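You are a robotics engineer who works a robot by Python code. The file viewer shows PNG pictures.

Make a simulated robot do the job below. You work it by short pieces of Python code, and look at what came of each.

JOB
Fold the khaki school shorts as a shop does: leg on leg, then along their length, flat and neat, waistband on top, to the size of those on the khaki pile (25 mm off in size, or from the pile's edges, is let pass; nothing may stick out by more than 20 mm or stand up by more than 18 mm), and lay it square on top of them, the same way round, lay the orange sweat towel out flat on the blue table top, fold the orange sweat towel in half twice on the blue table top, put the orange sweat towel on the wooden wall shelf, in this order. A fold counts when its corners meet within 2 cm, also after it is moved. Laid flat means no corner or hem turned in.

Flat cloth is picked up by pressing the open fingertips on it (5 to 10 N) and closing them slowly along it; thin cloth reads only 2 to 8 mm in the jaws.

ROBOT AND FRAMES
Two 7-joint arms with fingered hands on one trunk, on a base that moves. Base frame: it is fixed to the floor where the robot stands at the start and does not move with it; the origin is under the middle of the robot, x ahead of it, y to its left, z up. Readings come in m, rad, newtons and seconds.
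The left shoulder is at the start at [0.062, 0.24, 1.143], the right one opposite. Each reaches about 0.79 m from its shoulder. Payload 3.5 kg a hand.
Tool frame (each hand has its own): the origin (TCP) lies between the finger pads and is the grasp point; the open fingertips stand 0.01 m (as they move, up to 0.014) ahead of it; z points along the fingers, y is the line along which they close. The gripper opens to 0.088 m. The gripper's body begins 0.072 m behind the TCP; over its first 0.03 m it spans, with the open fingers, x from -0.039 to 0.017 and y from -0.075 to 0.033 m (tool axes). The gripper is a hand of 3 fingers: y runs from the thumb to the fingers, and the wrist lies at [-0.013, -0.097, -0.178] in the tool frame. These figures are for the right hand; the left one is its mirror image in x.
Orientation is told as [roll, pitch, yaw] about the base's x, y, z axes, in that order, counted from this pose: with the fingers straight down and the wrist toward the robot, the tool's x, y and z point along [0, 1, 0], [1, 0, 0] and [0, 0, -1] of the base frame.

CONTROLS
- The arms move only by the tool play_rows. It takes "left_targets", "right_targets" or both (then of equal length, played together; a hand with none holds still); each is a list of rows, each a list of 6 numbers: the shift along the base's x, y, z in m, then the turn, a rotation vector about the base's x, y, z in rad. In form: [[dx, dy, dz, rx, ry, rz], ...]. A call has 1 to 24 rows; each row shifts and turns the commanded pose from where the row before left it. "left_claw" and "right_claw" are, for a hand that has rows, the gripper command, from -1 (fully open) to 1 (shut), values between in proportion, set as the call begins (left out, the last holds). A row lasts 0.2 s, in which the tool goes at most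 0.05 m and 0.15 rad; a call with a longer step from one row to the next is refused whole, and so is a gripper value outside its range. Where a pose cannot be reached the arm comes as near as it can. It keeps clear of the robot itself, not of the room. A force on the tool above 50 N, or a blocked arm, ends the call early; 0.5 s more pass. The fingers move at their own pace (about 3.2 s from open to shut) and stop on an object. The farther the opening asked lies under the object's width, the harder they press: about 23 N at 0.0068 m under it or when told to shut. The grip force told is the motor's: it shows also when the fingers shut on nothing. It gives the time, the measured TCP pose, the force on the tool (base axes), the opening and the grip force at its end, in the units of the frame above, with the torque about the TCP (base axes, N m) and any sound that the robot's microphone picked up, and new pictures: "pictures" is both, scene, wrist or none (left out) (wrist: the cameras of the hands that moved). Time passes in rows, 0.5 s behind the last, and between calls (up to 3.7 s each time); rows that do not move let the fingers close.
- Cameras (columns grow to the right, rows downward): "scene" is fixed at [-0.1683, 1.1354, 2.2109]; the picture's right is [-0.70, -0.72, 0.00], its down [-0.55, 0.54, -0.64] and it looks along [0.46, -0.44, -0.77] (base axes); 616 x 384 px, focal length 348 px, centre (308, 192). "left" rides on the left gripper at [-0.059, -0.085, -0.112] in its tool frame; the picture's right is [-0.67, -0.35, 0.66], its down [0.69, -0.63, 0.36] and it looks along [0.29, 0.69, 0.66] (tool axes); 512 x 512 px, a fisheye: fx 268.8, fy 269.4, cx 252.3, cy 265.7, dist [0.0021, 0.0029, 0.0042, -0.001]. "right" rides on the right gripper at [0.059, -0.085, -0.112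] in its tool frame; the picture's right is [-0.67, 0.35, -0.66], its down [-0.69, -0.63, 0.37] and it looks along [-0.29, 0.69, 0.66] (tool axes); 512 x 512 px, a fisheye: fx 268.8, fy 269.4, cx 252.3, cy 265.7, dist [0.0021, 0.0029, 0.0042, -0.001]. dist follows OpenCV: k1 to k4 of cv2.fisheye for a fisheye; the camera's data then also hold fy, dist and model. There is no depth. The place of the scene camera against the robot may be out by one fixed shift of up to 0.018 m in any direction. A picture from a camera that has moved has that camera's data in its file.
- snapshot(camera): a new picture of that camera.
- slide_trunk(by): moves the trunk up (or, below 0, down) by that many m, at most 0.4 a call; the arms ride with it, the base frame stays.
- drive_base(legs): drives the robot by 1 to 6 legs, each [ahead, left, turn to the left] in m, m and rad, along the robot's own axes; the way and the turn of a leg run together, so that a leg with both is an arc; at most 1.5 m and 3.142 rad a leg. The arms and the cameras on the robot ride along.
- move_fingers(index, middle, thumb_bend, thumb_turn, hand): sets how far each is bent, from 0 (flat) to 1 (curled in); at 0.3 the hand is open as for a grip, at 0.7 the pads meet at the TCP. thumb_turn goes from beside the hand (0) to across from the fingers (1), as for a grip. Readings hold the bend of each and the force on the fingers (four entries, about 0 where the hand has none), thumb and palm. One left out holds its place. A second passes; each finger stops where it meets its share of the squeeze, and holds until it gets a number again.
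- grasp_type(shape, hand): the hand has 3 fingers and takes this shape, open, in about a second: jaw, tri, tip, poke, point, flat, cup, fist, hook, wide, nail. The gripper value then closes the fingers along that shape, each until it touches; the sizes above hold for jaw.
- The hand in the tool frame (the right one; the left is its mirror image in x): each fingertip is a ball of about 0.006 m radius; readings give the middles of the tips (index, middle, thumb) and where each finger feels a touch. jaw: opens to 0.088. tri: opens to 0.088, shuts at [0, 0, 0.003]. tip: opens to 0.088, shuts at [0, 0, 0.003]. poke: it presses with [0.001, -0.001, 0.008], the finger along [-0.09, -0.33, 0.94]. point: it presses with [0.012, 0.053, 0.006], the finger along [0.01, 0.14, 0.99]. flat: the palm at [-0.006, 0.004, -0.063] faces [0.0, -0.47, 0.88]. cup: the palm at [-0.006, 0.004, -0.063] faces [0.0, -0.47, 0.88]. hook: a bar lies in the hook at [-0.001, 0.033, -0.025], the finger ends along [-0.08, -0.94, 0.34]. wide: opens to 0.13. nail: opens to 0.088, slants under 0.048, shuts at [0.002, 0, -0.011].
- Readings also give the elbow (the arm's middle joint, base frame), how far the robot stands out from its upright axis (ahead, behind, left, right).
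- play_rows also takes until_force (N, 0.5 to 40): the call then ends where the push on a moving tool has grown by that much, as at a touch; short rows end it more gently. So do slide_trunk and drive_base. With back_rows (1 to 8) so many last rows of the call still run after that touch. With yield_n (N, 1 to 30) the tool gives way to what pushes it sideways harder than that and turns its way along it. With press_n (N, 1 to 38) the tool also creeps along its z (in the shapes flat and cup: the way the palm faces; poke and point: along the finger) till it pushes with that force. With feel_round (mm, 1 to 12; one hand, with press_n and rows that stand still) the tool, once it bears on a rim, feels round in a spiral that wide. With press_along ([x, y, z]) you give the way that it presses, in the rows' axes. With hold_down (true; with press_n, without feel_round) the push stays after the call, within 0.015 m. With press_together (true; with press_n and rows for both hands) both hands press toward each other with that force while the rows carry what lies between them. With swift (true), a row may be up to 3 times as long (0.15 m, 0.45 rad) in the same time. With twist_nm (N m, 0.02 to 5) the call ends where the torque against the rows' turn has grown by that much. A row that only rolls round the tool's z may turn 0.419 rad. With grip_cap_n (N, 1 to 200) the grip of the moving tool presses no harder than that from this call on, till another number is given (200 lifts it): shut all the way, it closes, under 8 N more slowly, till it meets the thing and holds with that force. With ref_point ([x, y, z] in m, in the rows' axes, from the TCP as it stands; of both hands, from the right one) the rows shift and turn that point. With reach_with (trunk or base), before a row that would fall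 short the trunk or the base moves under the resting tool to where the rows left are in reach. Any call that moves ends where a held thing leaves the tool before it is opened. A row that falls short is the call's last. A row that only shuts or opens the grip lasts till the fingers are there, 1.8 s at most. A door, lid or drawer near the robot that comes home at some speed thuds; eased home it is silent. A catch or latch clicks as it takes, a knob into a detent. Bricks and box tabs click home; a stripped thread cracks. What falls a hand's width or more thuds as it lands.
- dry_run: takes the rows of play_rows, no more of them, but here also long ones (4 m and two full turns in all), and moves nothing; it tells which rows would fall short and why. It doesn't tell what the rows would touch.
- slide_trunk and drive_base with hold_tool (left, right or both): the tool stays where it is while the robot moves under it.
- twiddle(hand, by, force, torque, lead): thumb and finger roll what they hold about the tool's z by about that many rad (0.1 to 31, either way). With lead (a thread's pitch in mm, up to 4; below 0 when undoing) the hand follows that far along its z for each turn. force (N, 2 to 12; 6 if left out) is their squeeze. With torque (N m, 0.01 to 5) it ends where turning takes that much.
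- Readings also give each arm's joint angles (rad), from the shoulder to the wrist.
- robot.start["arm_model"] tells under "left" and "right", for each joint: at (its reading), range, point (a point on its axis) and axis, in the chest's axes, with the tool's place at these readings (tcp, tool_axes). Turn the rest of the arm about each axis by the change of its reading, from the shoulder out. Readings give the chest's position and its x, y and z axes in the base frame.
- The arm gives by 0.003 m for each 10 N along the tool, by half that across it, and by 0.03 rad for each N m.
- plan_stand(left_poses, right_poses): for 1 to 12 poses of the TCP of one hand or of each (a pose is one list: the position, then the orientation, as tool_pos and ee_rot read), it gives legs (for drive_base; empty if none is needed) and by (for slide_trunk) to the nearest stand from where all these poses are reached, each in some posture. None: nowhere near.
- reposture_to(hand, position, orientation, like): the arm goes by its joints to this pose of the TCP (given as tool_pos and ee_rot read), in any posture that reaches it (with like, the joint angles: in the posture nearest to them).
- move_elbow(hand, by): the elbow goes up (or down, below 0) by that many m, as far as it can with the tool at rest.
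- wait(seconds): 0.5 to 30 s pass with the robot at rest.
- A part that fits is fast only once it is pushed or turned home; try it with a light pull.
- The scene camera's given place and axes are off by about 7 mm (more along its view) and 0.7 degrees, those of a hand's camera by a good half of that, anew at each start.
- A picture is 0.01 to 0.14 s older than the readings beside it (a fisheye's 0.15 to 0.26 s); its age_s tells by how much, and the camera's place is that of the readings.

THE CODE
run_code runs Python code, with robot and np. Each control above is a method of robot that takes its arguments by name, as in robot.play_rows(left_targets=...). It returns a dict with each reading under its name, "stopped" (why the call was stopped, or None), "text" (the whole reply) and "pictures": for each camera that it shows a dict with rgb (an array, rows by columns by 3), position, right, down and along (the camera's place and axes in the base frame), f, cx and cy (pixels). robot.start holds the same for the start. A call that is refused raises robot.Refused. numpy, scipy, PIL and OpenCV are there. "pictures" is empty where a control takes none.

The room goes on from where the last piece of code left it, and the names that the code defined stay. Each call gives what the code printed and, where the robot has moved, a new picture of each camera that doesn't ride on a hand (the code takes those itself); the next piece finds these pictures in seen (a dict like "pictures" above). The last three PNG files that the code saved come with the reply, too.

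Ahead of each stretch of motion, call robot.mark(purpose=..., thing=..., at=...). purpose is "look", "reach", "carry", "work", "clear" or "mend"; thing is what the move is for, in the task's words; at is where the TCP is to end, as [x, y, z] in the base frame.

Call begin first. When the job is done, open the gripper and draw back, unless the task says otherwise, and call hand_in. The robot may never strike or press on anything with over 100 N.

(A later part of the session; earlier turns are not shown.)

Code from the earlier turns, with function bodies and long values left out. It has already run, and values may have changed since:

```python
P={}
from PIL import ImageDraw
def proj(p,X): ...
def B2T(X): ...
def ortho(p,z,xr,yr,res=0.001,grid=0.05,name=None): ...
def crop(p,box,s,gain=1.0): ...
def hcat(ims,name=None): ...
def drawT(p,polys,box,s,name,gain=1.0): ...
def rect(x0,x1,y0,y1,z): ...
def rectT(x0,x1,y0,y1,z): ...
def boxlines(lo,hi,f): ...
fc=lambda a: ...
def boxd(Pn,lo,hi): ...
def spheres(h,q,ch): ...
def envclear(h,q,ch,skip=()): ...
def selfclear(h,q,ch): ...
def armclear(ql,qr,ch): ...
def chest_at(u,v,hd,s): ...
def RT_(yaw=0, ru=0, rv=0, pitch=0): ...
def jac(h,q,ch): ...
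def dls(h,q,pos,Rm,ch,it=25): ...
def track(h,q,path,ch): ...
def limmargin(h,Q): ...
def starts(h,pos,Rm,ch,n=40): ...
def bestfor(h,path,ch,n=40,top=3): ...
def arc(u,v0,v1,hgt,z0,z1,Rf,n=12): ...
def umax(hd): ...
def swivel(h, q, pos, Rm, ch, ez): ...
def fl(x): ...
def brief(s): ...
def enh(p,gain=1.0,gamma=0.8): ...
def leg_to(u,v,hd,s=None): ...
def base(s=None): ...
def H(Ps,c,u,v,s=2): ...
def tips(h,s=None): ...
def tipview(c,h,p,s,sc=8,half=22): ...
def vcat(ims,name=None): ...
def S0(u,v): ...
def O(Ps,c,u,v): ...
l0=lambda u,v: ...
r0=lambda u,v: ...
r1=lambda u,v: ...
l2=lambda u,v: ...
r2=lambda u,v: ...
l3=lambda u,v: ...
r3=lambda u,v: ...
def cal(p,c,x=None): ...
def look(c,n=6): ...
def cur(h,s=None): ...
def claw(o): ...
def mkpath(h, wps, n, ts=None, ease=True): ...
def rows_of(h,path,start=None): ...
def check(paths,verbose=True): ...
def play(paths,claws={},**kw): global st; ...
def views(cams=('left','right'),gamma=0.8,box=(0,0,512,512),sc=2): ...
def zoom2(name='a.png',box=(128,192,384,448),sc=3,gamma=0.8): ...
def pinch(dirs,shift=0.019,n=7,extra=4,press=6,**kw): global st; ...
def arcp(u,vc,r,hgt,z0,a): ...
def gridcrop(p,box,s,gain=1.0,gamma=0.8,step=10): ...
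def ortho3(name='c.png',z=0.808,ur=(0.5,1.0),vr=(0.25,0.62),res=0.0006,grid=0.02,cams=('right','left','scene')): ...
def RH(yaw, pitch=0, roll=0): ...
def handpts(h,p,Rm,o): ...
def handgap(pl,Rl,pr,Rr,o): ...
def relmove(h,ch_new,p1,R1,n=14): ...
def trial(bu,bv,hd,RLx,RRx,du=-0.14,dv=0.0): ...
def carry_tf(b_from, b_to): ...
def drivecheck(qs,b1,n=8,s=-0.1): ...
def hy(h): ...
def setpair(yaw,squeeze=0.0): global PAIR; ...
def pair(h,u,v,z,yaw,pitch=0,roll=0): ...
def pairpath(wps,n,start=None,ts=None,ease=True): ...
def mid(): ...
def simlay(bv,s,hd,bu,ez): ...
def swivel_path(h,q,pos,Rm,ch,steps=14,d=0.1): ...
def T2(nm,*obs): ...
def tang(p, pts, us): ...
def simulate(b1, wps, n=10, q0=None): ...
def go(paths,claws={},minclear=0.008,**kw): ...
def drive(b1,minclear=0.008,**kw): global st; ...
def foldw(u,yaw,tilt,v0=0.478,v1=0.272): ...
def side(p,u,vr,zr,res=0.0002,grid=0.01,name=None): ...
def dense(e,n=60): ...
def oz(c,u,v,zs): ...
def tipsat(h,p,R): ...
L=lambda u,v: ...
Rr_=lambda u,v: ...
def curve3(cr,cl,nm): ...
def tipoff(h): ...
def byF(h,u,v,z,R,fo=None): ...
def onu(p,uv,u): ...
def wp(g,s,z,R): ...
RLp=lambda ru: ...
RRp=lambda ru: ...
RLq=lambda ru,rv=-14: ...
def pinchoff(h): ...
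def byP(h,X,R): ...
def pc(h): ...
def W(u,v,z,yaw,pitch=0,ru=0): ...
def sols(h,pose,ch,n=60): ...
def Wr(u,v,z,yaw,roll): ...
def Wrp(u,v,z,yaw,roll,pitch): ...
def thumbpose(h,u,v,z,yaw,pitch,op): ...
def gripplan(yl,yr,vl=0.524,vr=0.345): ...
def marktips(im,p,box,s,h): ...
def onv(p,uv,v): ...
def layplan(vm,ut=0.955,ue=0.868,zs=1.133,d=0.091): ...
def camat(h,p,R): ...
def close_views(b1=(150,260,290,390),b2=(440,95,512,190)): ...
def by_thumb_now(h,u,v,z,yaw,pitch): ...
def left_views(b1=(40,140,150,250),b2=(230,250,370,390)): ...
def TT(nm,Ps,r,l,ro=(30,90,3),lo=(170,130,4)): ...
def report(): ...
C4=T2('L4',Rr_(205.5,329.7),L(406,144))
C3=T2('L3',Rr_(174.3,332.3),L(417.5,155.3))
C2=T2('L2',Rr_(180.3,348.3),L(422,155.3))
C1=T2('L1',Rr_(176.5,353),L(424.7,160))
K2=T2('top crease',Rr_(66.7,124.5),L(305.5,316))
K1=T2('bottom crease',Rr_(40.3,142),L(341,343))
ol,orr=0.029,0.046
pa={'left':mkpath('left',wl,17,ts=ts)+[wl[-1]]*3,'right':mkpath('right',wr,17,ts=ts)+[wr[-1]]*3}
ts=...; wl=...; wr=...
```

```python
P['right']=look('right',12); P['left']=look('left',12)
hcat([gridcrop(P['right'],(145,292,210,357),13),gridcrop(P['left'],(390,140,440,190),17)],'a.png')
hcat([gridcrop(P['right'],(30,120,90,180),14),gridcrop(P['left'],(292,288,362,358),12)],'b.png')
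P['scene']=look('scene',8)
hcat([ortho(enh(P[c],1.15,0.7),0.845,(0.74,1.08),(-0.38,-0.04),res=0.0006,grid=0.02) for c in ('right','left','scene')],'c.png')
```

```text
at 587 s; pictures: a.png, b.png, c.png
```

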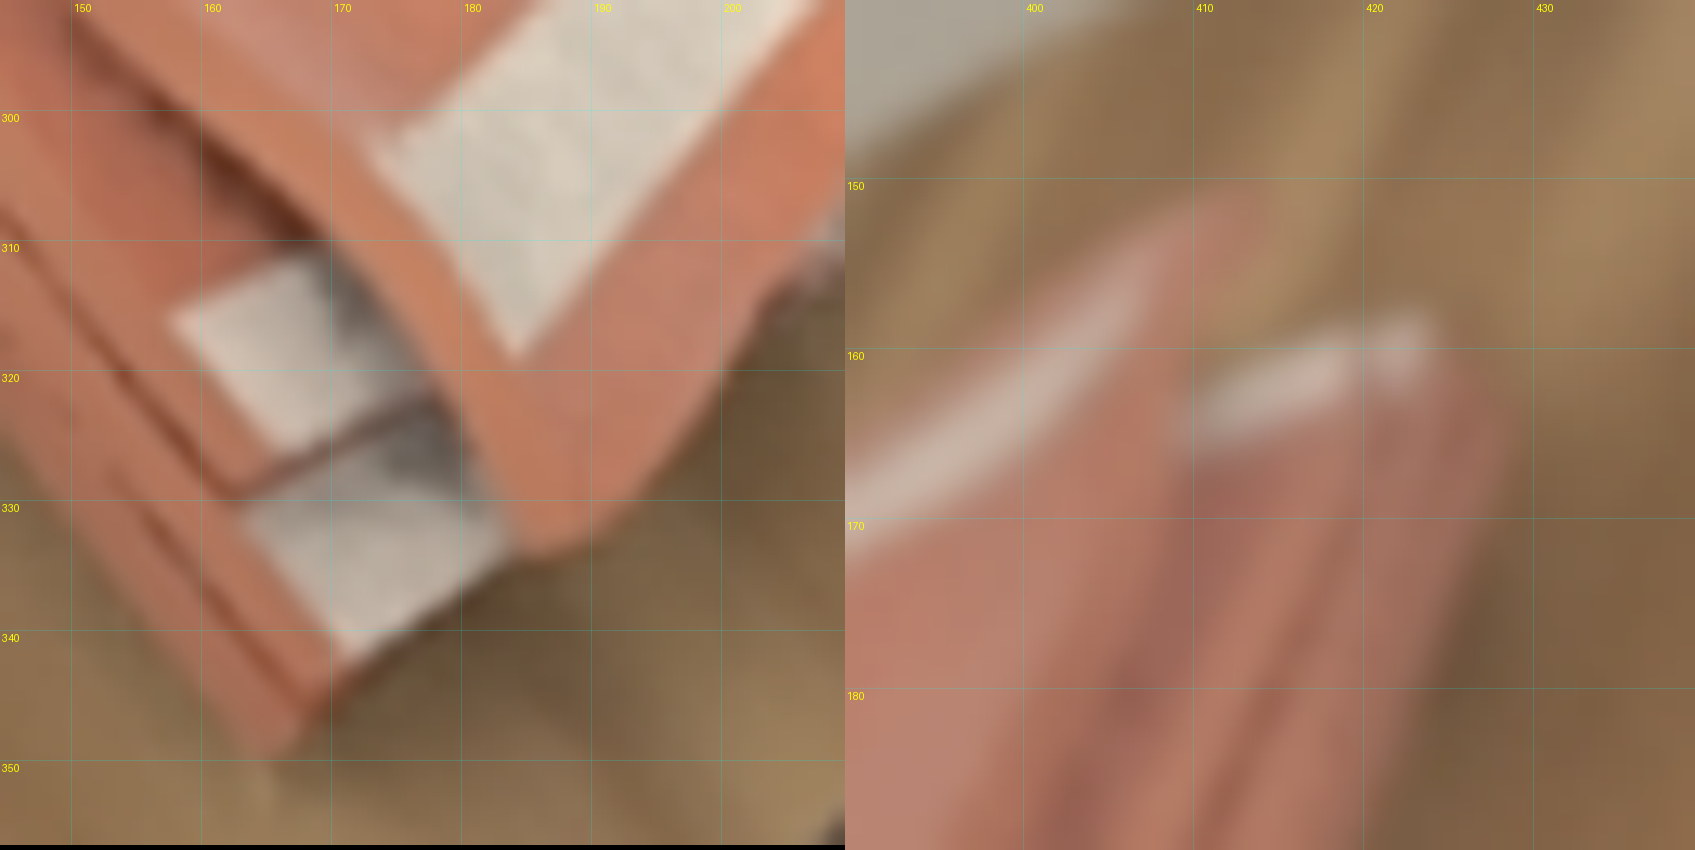

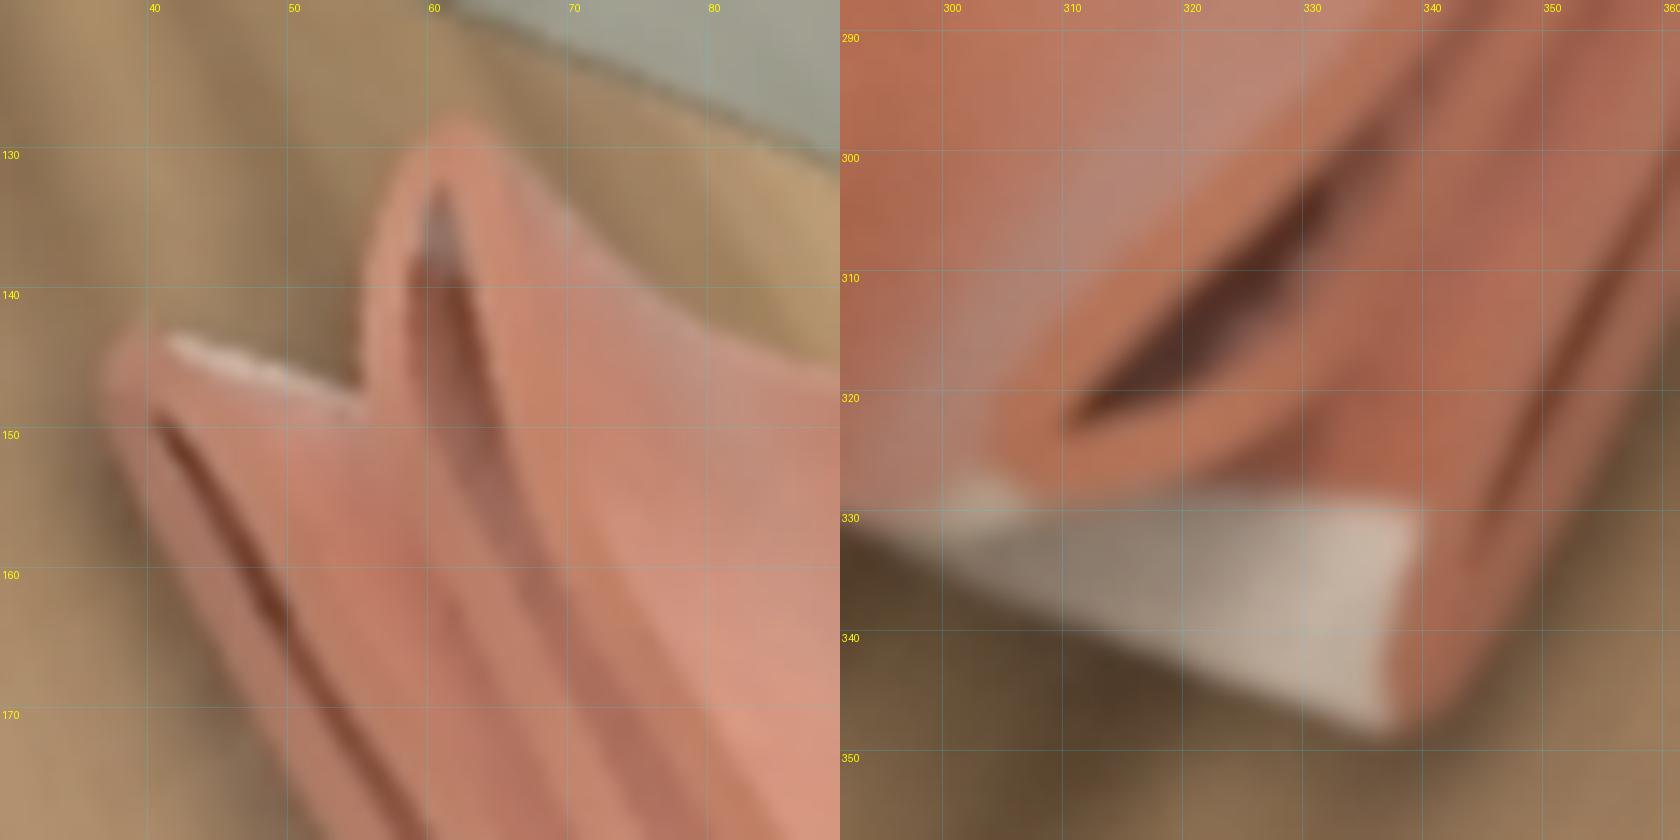

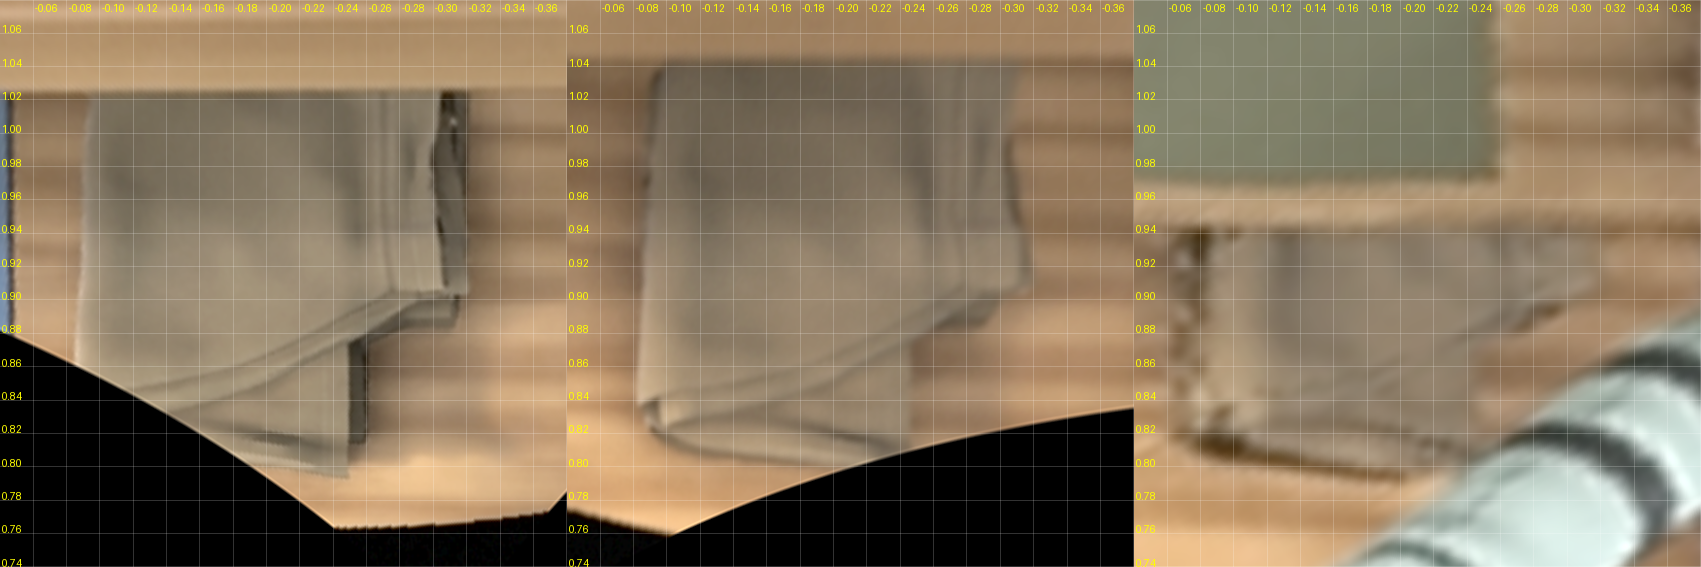

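```python
C4=T2('L4',Rr_(187.5,333),L(413.5,152))
C3=T2('L3',Rr_(164.5,328.3),L(420.3,160))
C2=T2('L2',Rr_(169.8,344.3),L(424.7,160))
C1=T2('L1',Rr_(166.3,348.5),L(428,164.5))
K2=T2('top crease',Rr_(61.7,130),L(307,325)); K1=T2('bottom crease',Rr_(38.8,145.8),L(339.3,345.5))
report()
```

```text
L4 [ 0.834 -0.285  1.152] [0.0006 0.0006]
L3 [ 0.826 -0.273  1.145] [0.0005 0.0005]
L2 [ 0.827 -0.283  1.139] [0.0005 0.0005]
L1 [ 0.828 -0.284  1.132] [0.0002 0.0002]
top crease [ 0.838 -0.058  1.158] [0.0002 0.0002]
bottom crease [ 0.823 -0.058  1.135] [0.0001 0.0001]
L1-L2 plan 0.0011 3d 0.0065
L1-L3 plan 0.0117 3d 0.0175
L1-L4 plan 0.0060 3d 0.0210
L2-L3 plan 0.0108 3d 0.0127
L2-L4 plan 0.0070 3d 0.0153
L3-L4 plan 0.0150 3d 0.0166
crease plan 0.0146 3d 0.0277
at 587 s; pictures: none, as the robot has not moved
```

```python
wl=[W(0.715,-0.025,1.235,-20,-26)]; wr=[W(0.715,-0.325,1.235,18,-26)]
robot.mark(purpose='clear',thing='orange sweat towel',at=fl(wr[-1][0]))
go({'left':mkpath('left',wl,12),'right':mkpath('right',wr,12)},{'left':0.088,'right':0.088},grip_cap_n=200)
P['right']=look('right',10); P['left']=look('left',10); P['scene']=look('scene',8)
hcat([crop(enh(P['right']),(0,0,512,512),2),crop(enh(P['left']),(0,0,512,512),2)],'a.png')
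crop(enh(P['scene']),(130,0,450,300),4).save('b.png')
hcat([ortho(enh(P[c]),1.148,(0.78,1.0),(-0.33,-0.02),res=0.0005,grid=0.02) for c in ('right','left','scene')],'c.png')
```

```text
left ikerr 0.0003 (0.085, 'fing-shelf') (0.184, 'wrist-trunk') lim 0.23 maxstep 0.011 0.026 qend [ 0.68  1.03 -0.6   2.29  0.91 -1.33  1.27] elbow [0.435 0.287 1.271]
right ikerr 0.0004 (0.088, 'fing-shelf') (0.176, 'wrist-trunk') lim 0.21 maxstep 0.011 0.008 qend [ 0.96  1.16 -0.94  2.31  0.82 -1.29  1.57] elbow [ 0.459 -0.656  1.336]
arms (0.217, 'Lfing-Rfing')
dry: ['every row is in reach']
t 589.6 stopped None
left T [ 0.715  -0.0249  1.2351] rot [-0.005, -0.45, -0.044] F [1.6, 0.7, 2.0] open 0.0876 grip 0.1 ff [0.1, 0.1, 0.0, 0.0, 0.0, 0.0] q [0.686, 1.03, -0.595, 2.29, 0.913, -1.335, 1.279] (0.158, 'fing-shelf')
right T [ 0.7148 -0.325   1.2348] rot [0.002, -0.452, 0.623] F [0.2, 1.0, -0.5] open 0.0824 grip 0.1 ff [0.0, 0.1, 0.0, 0.1, 0.0, 0.0] q [0.956, 1.173, -0.941, 2.311, 0.815, -1.274, 1.571] (0.157, 'fing-shelf')
  >> left joints allow a turn about the tool's z of: [5.061, -1.047]
  >> right joints allow a turn about the tool's z of: [0.873, -0.698]
at 590 s; pictures: scene, b.png, c.png
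```

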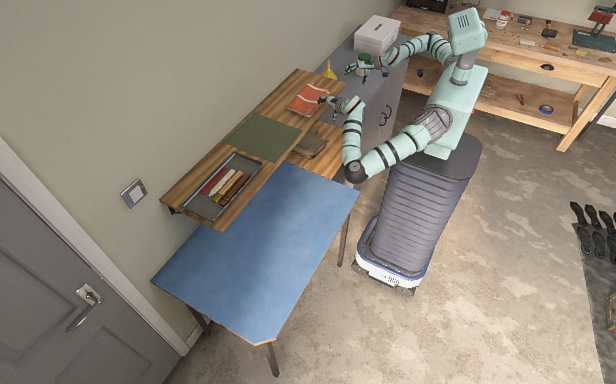

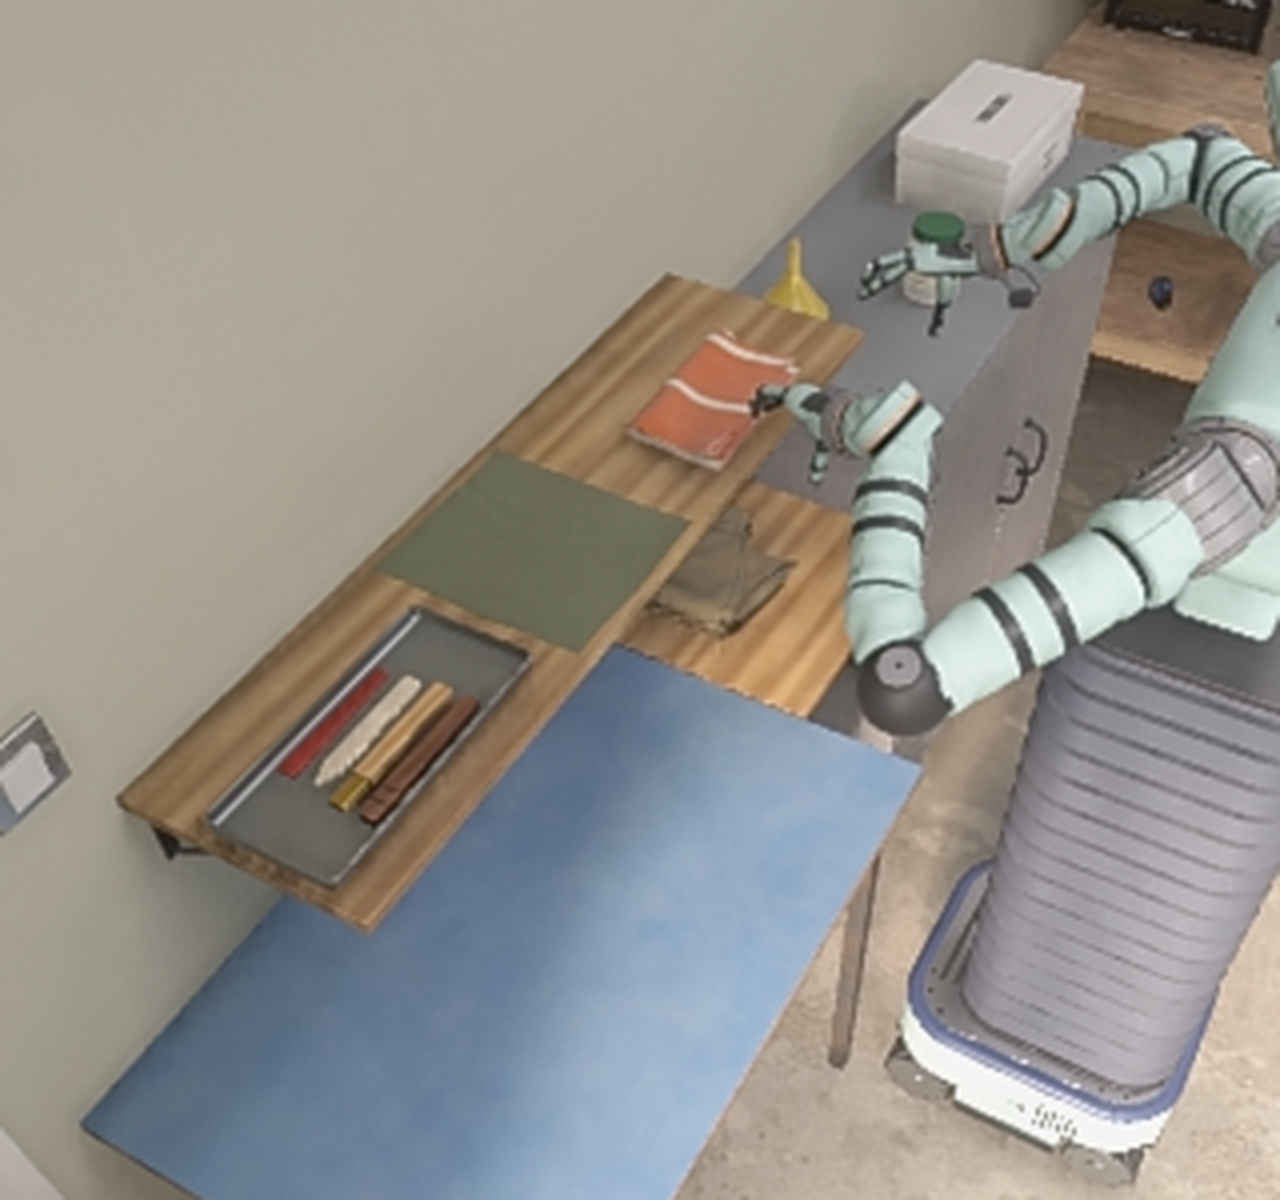

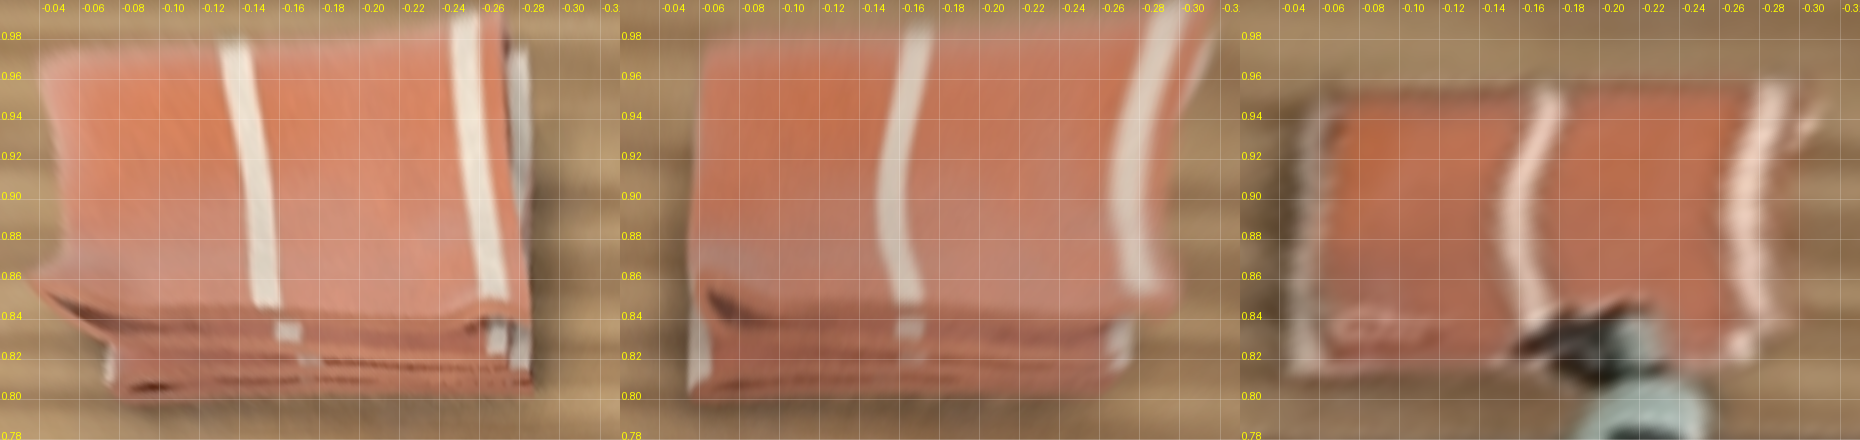

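```python
ims=[]
for c in ('right','left'):
    for ctr,pts in ((C3,[C1,C2,C3,C4]),(K2,[K1,K2])):
        uv=proj(P[c],ctr); x,y=int(uv[0]),int(uv[1]); b=(x-25,y-22,x+25,y+28)
        im=crop(enh(P[c]),b,9); d=ImageDraw.Draw(im)
        for X in pts:
            q=proj(P[c],X); a,bb=(q[0]-b[0]+.5)*9,(q[1]-b[1]+.5)*9; d.ellipse([a-4,bb-4,a+4,bb+4],outline='lime')
        ims.append(im)
hcat(ims).save('a.png')
s0=robot.start['pictures']['scene']
hcat([crop(s0,(100,0,616,384),2),crop(P['scene'],(100,0,616,384),2)]).save('b.png')
```

```text
at 590 s; pictures: a.png
```

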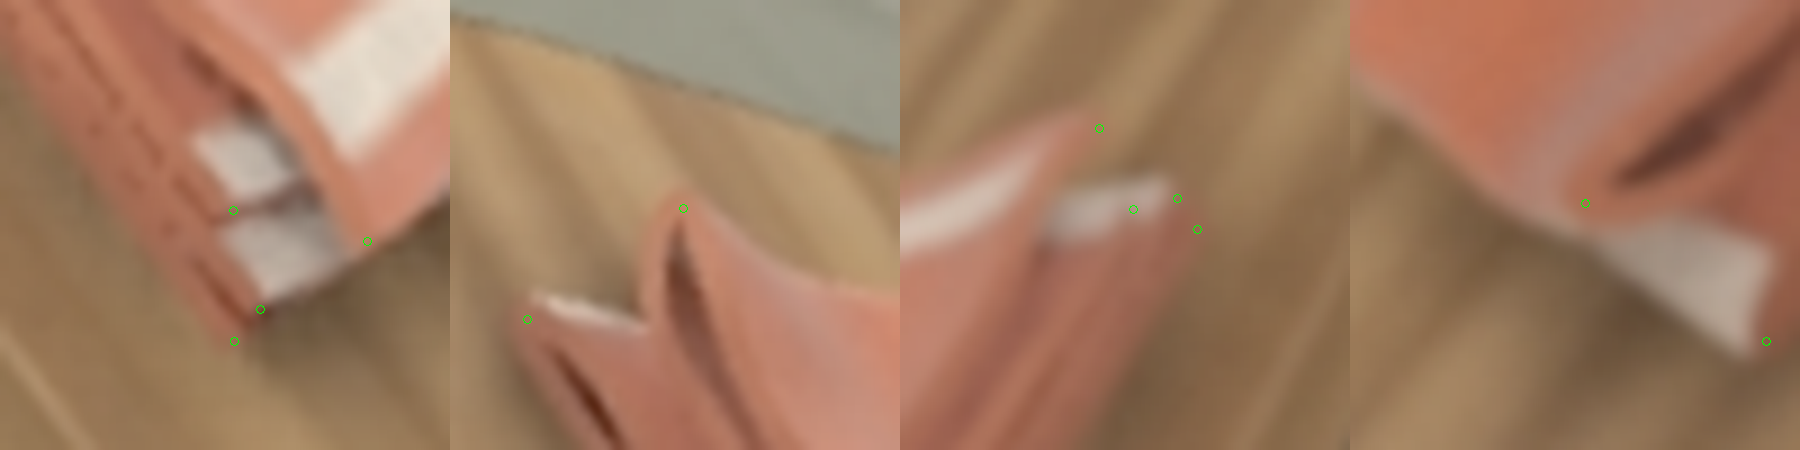

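```python
hcat([crop(s0,(120,0,470,384),2),crop(P['scene'],(120,0,470,384),2)]).save('cmp.png')
```

```text
at 590 s; pictures: cmp.png
```

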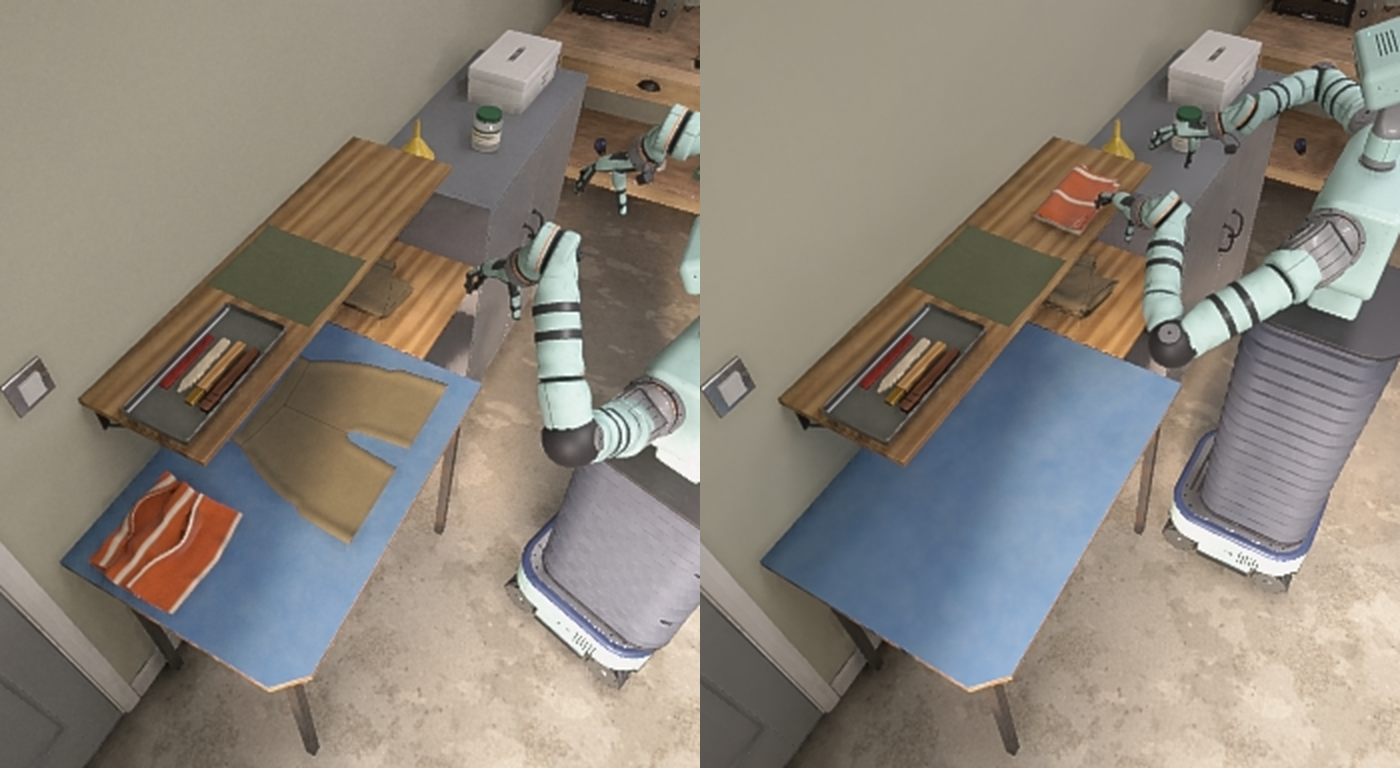

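```python
from PIL import Image
r = robot.snapshot(camera="scene")
p = r["pictures"]["scene"] if "pictures" in r else r
im = Image.fromarray(np.asarray(p["rgb"]).astype(np.uint8))
im.resize((im.width*2, im.height*2), Image.LANCZOS).save("final_scene.png")
print(r.get("text","")[:800])
```

```text
taken
at 590 s; pictures: final_scene.png
```

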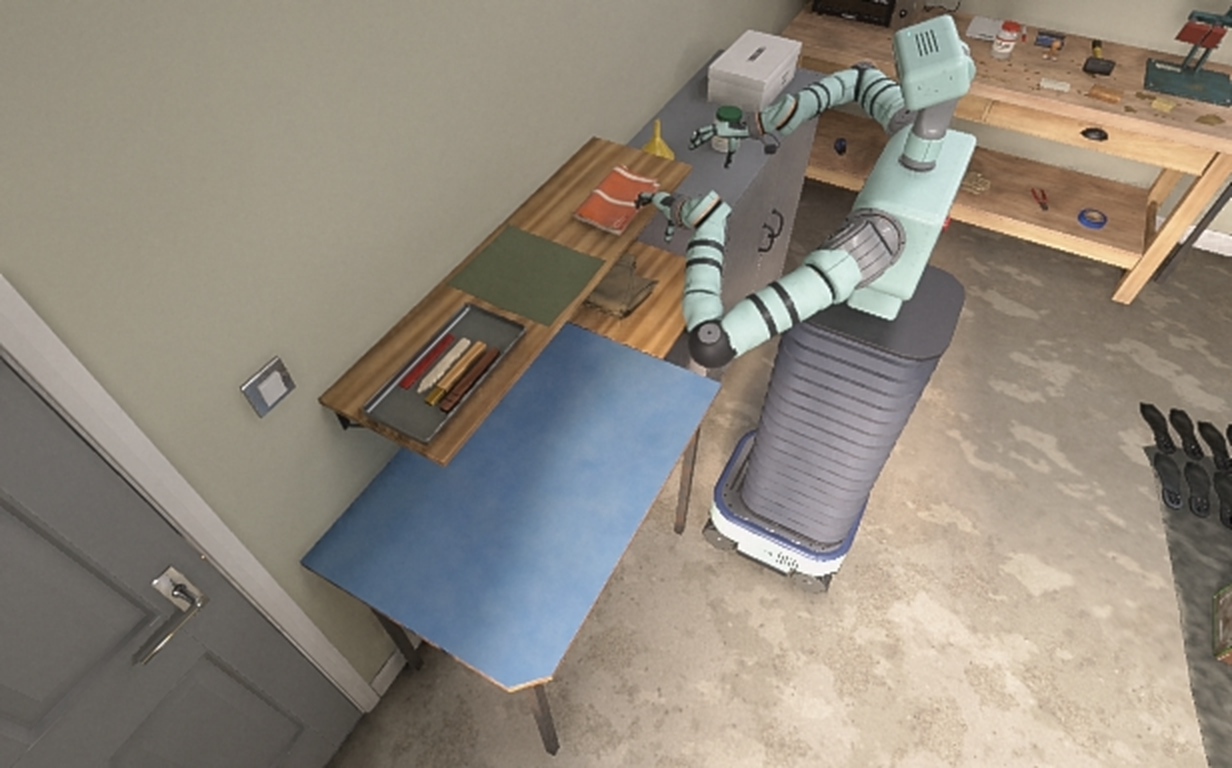

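Request:
hand_in()

```text
Handed in.
```

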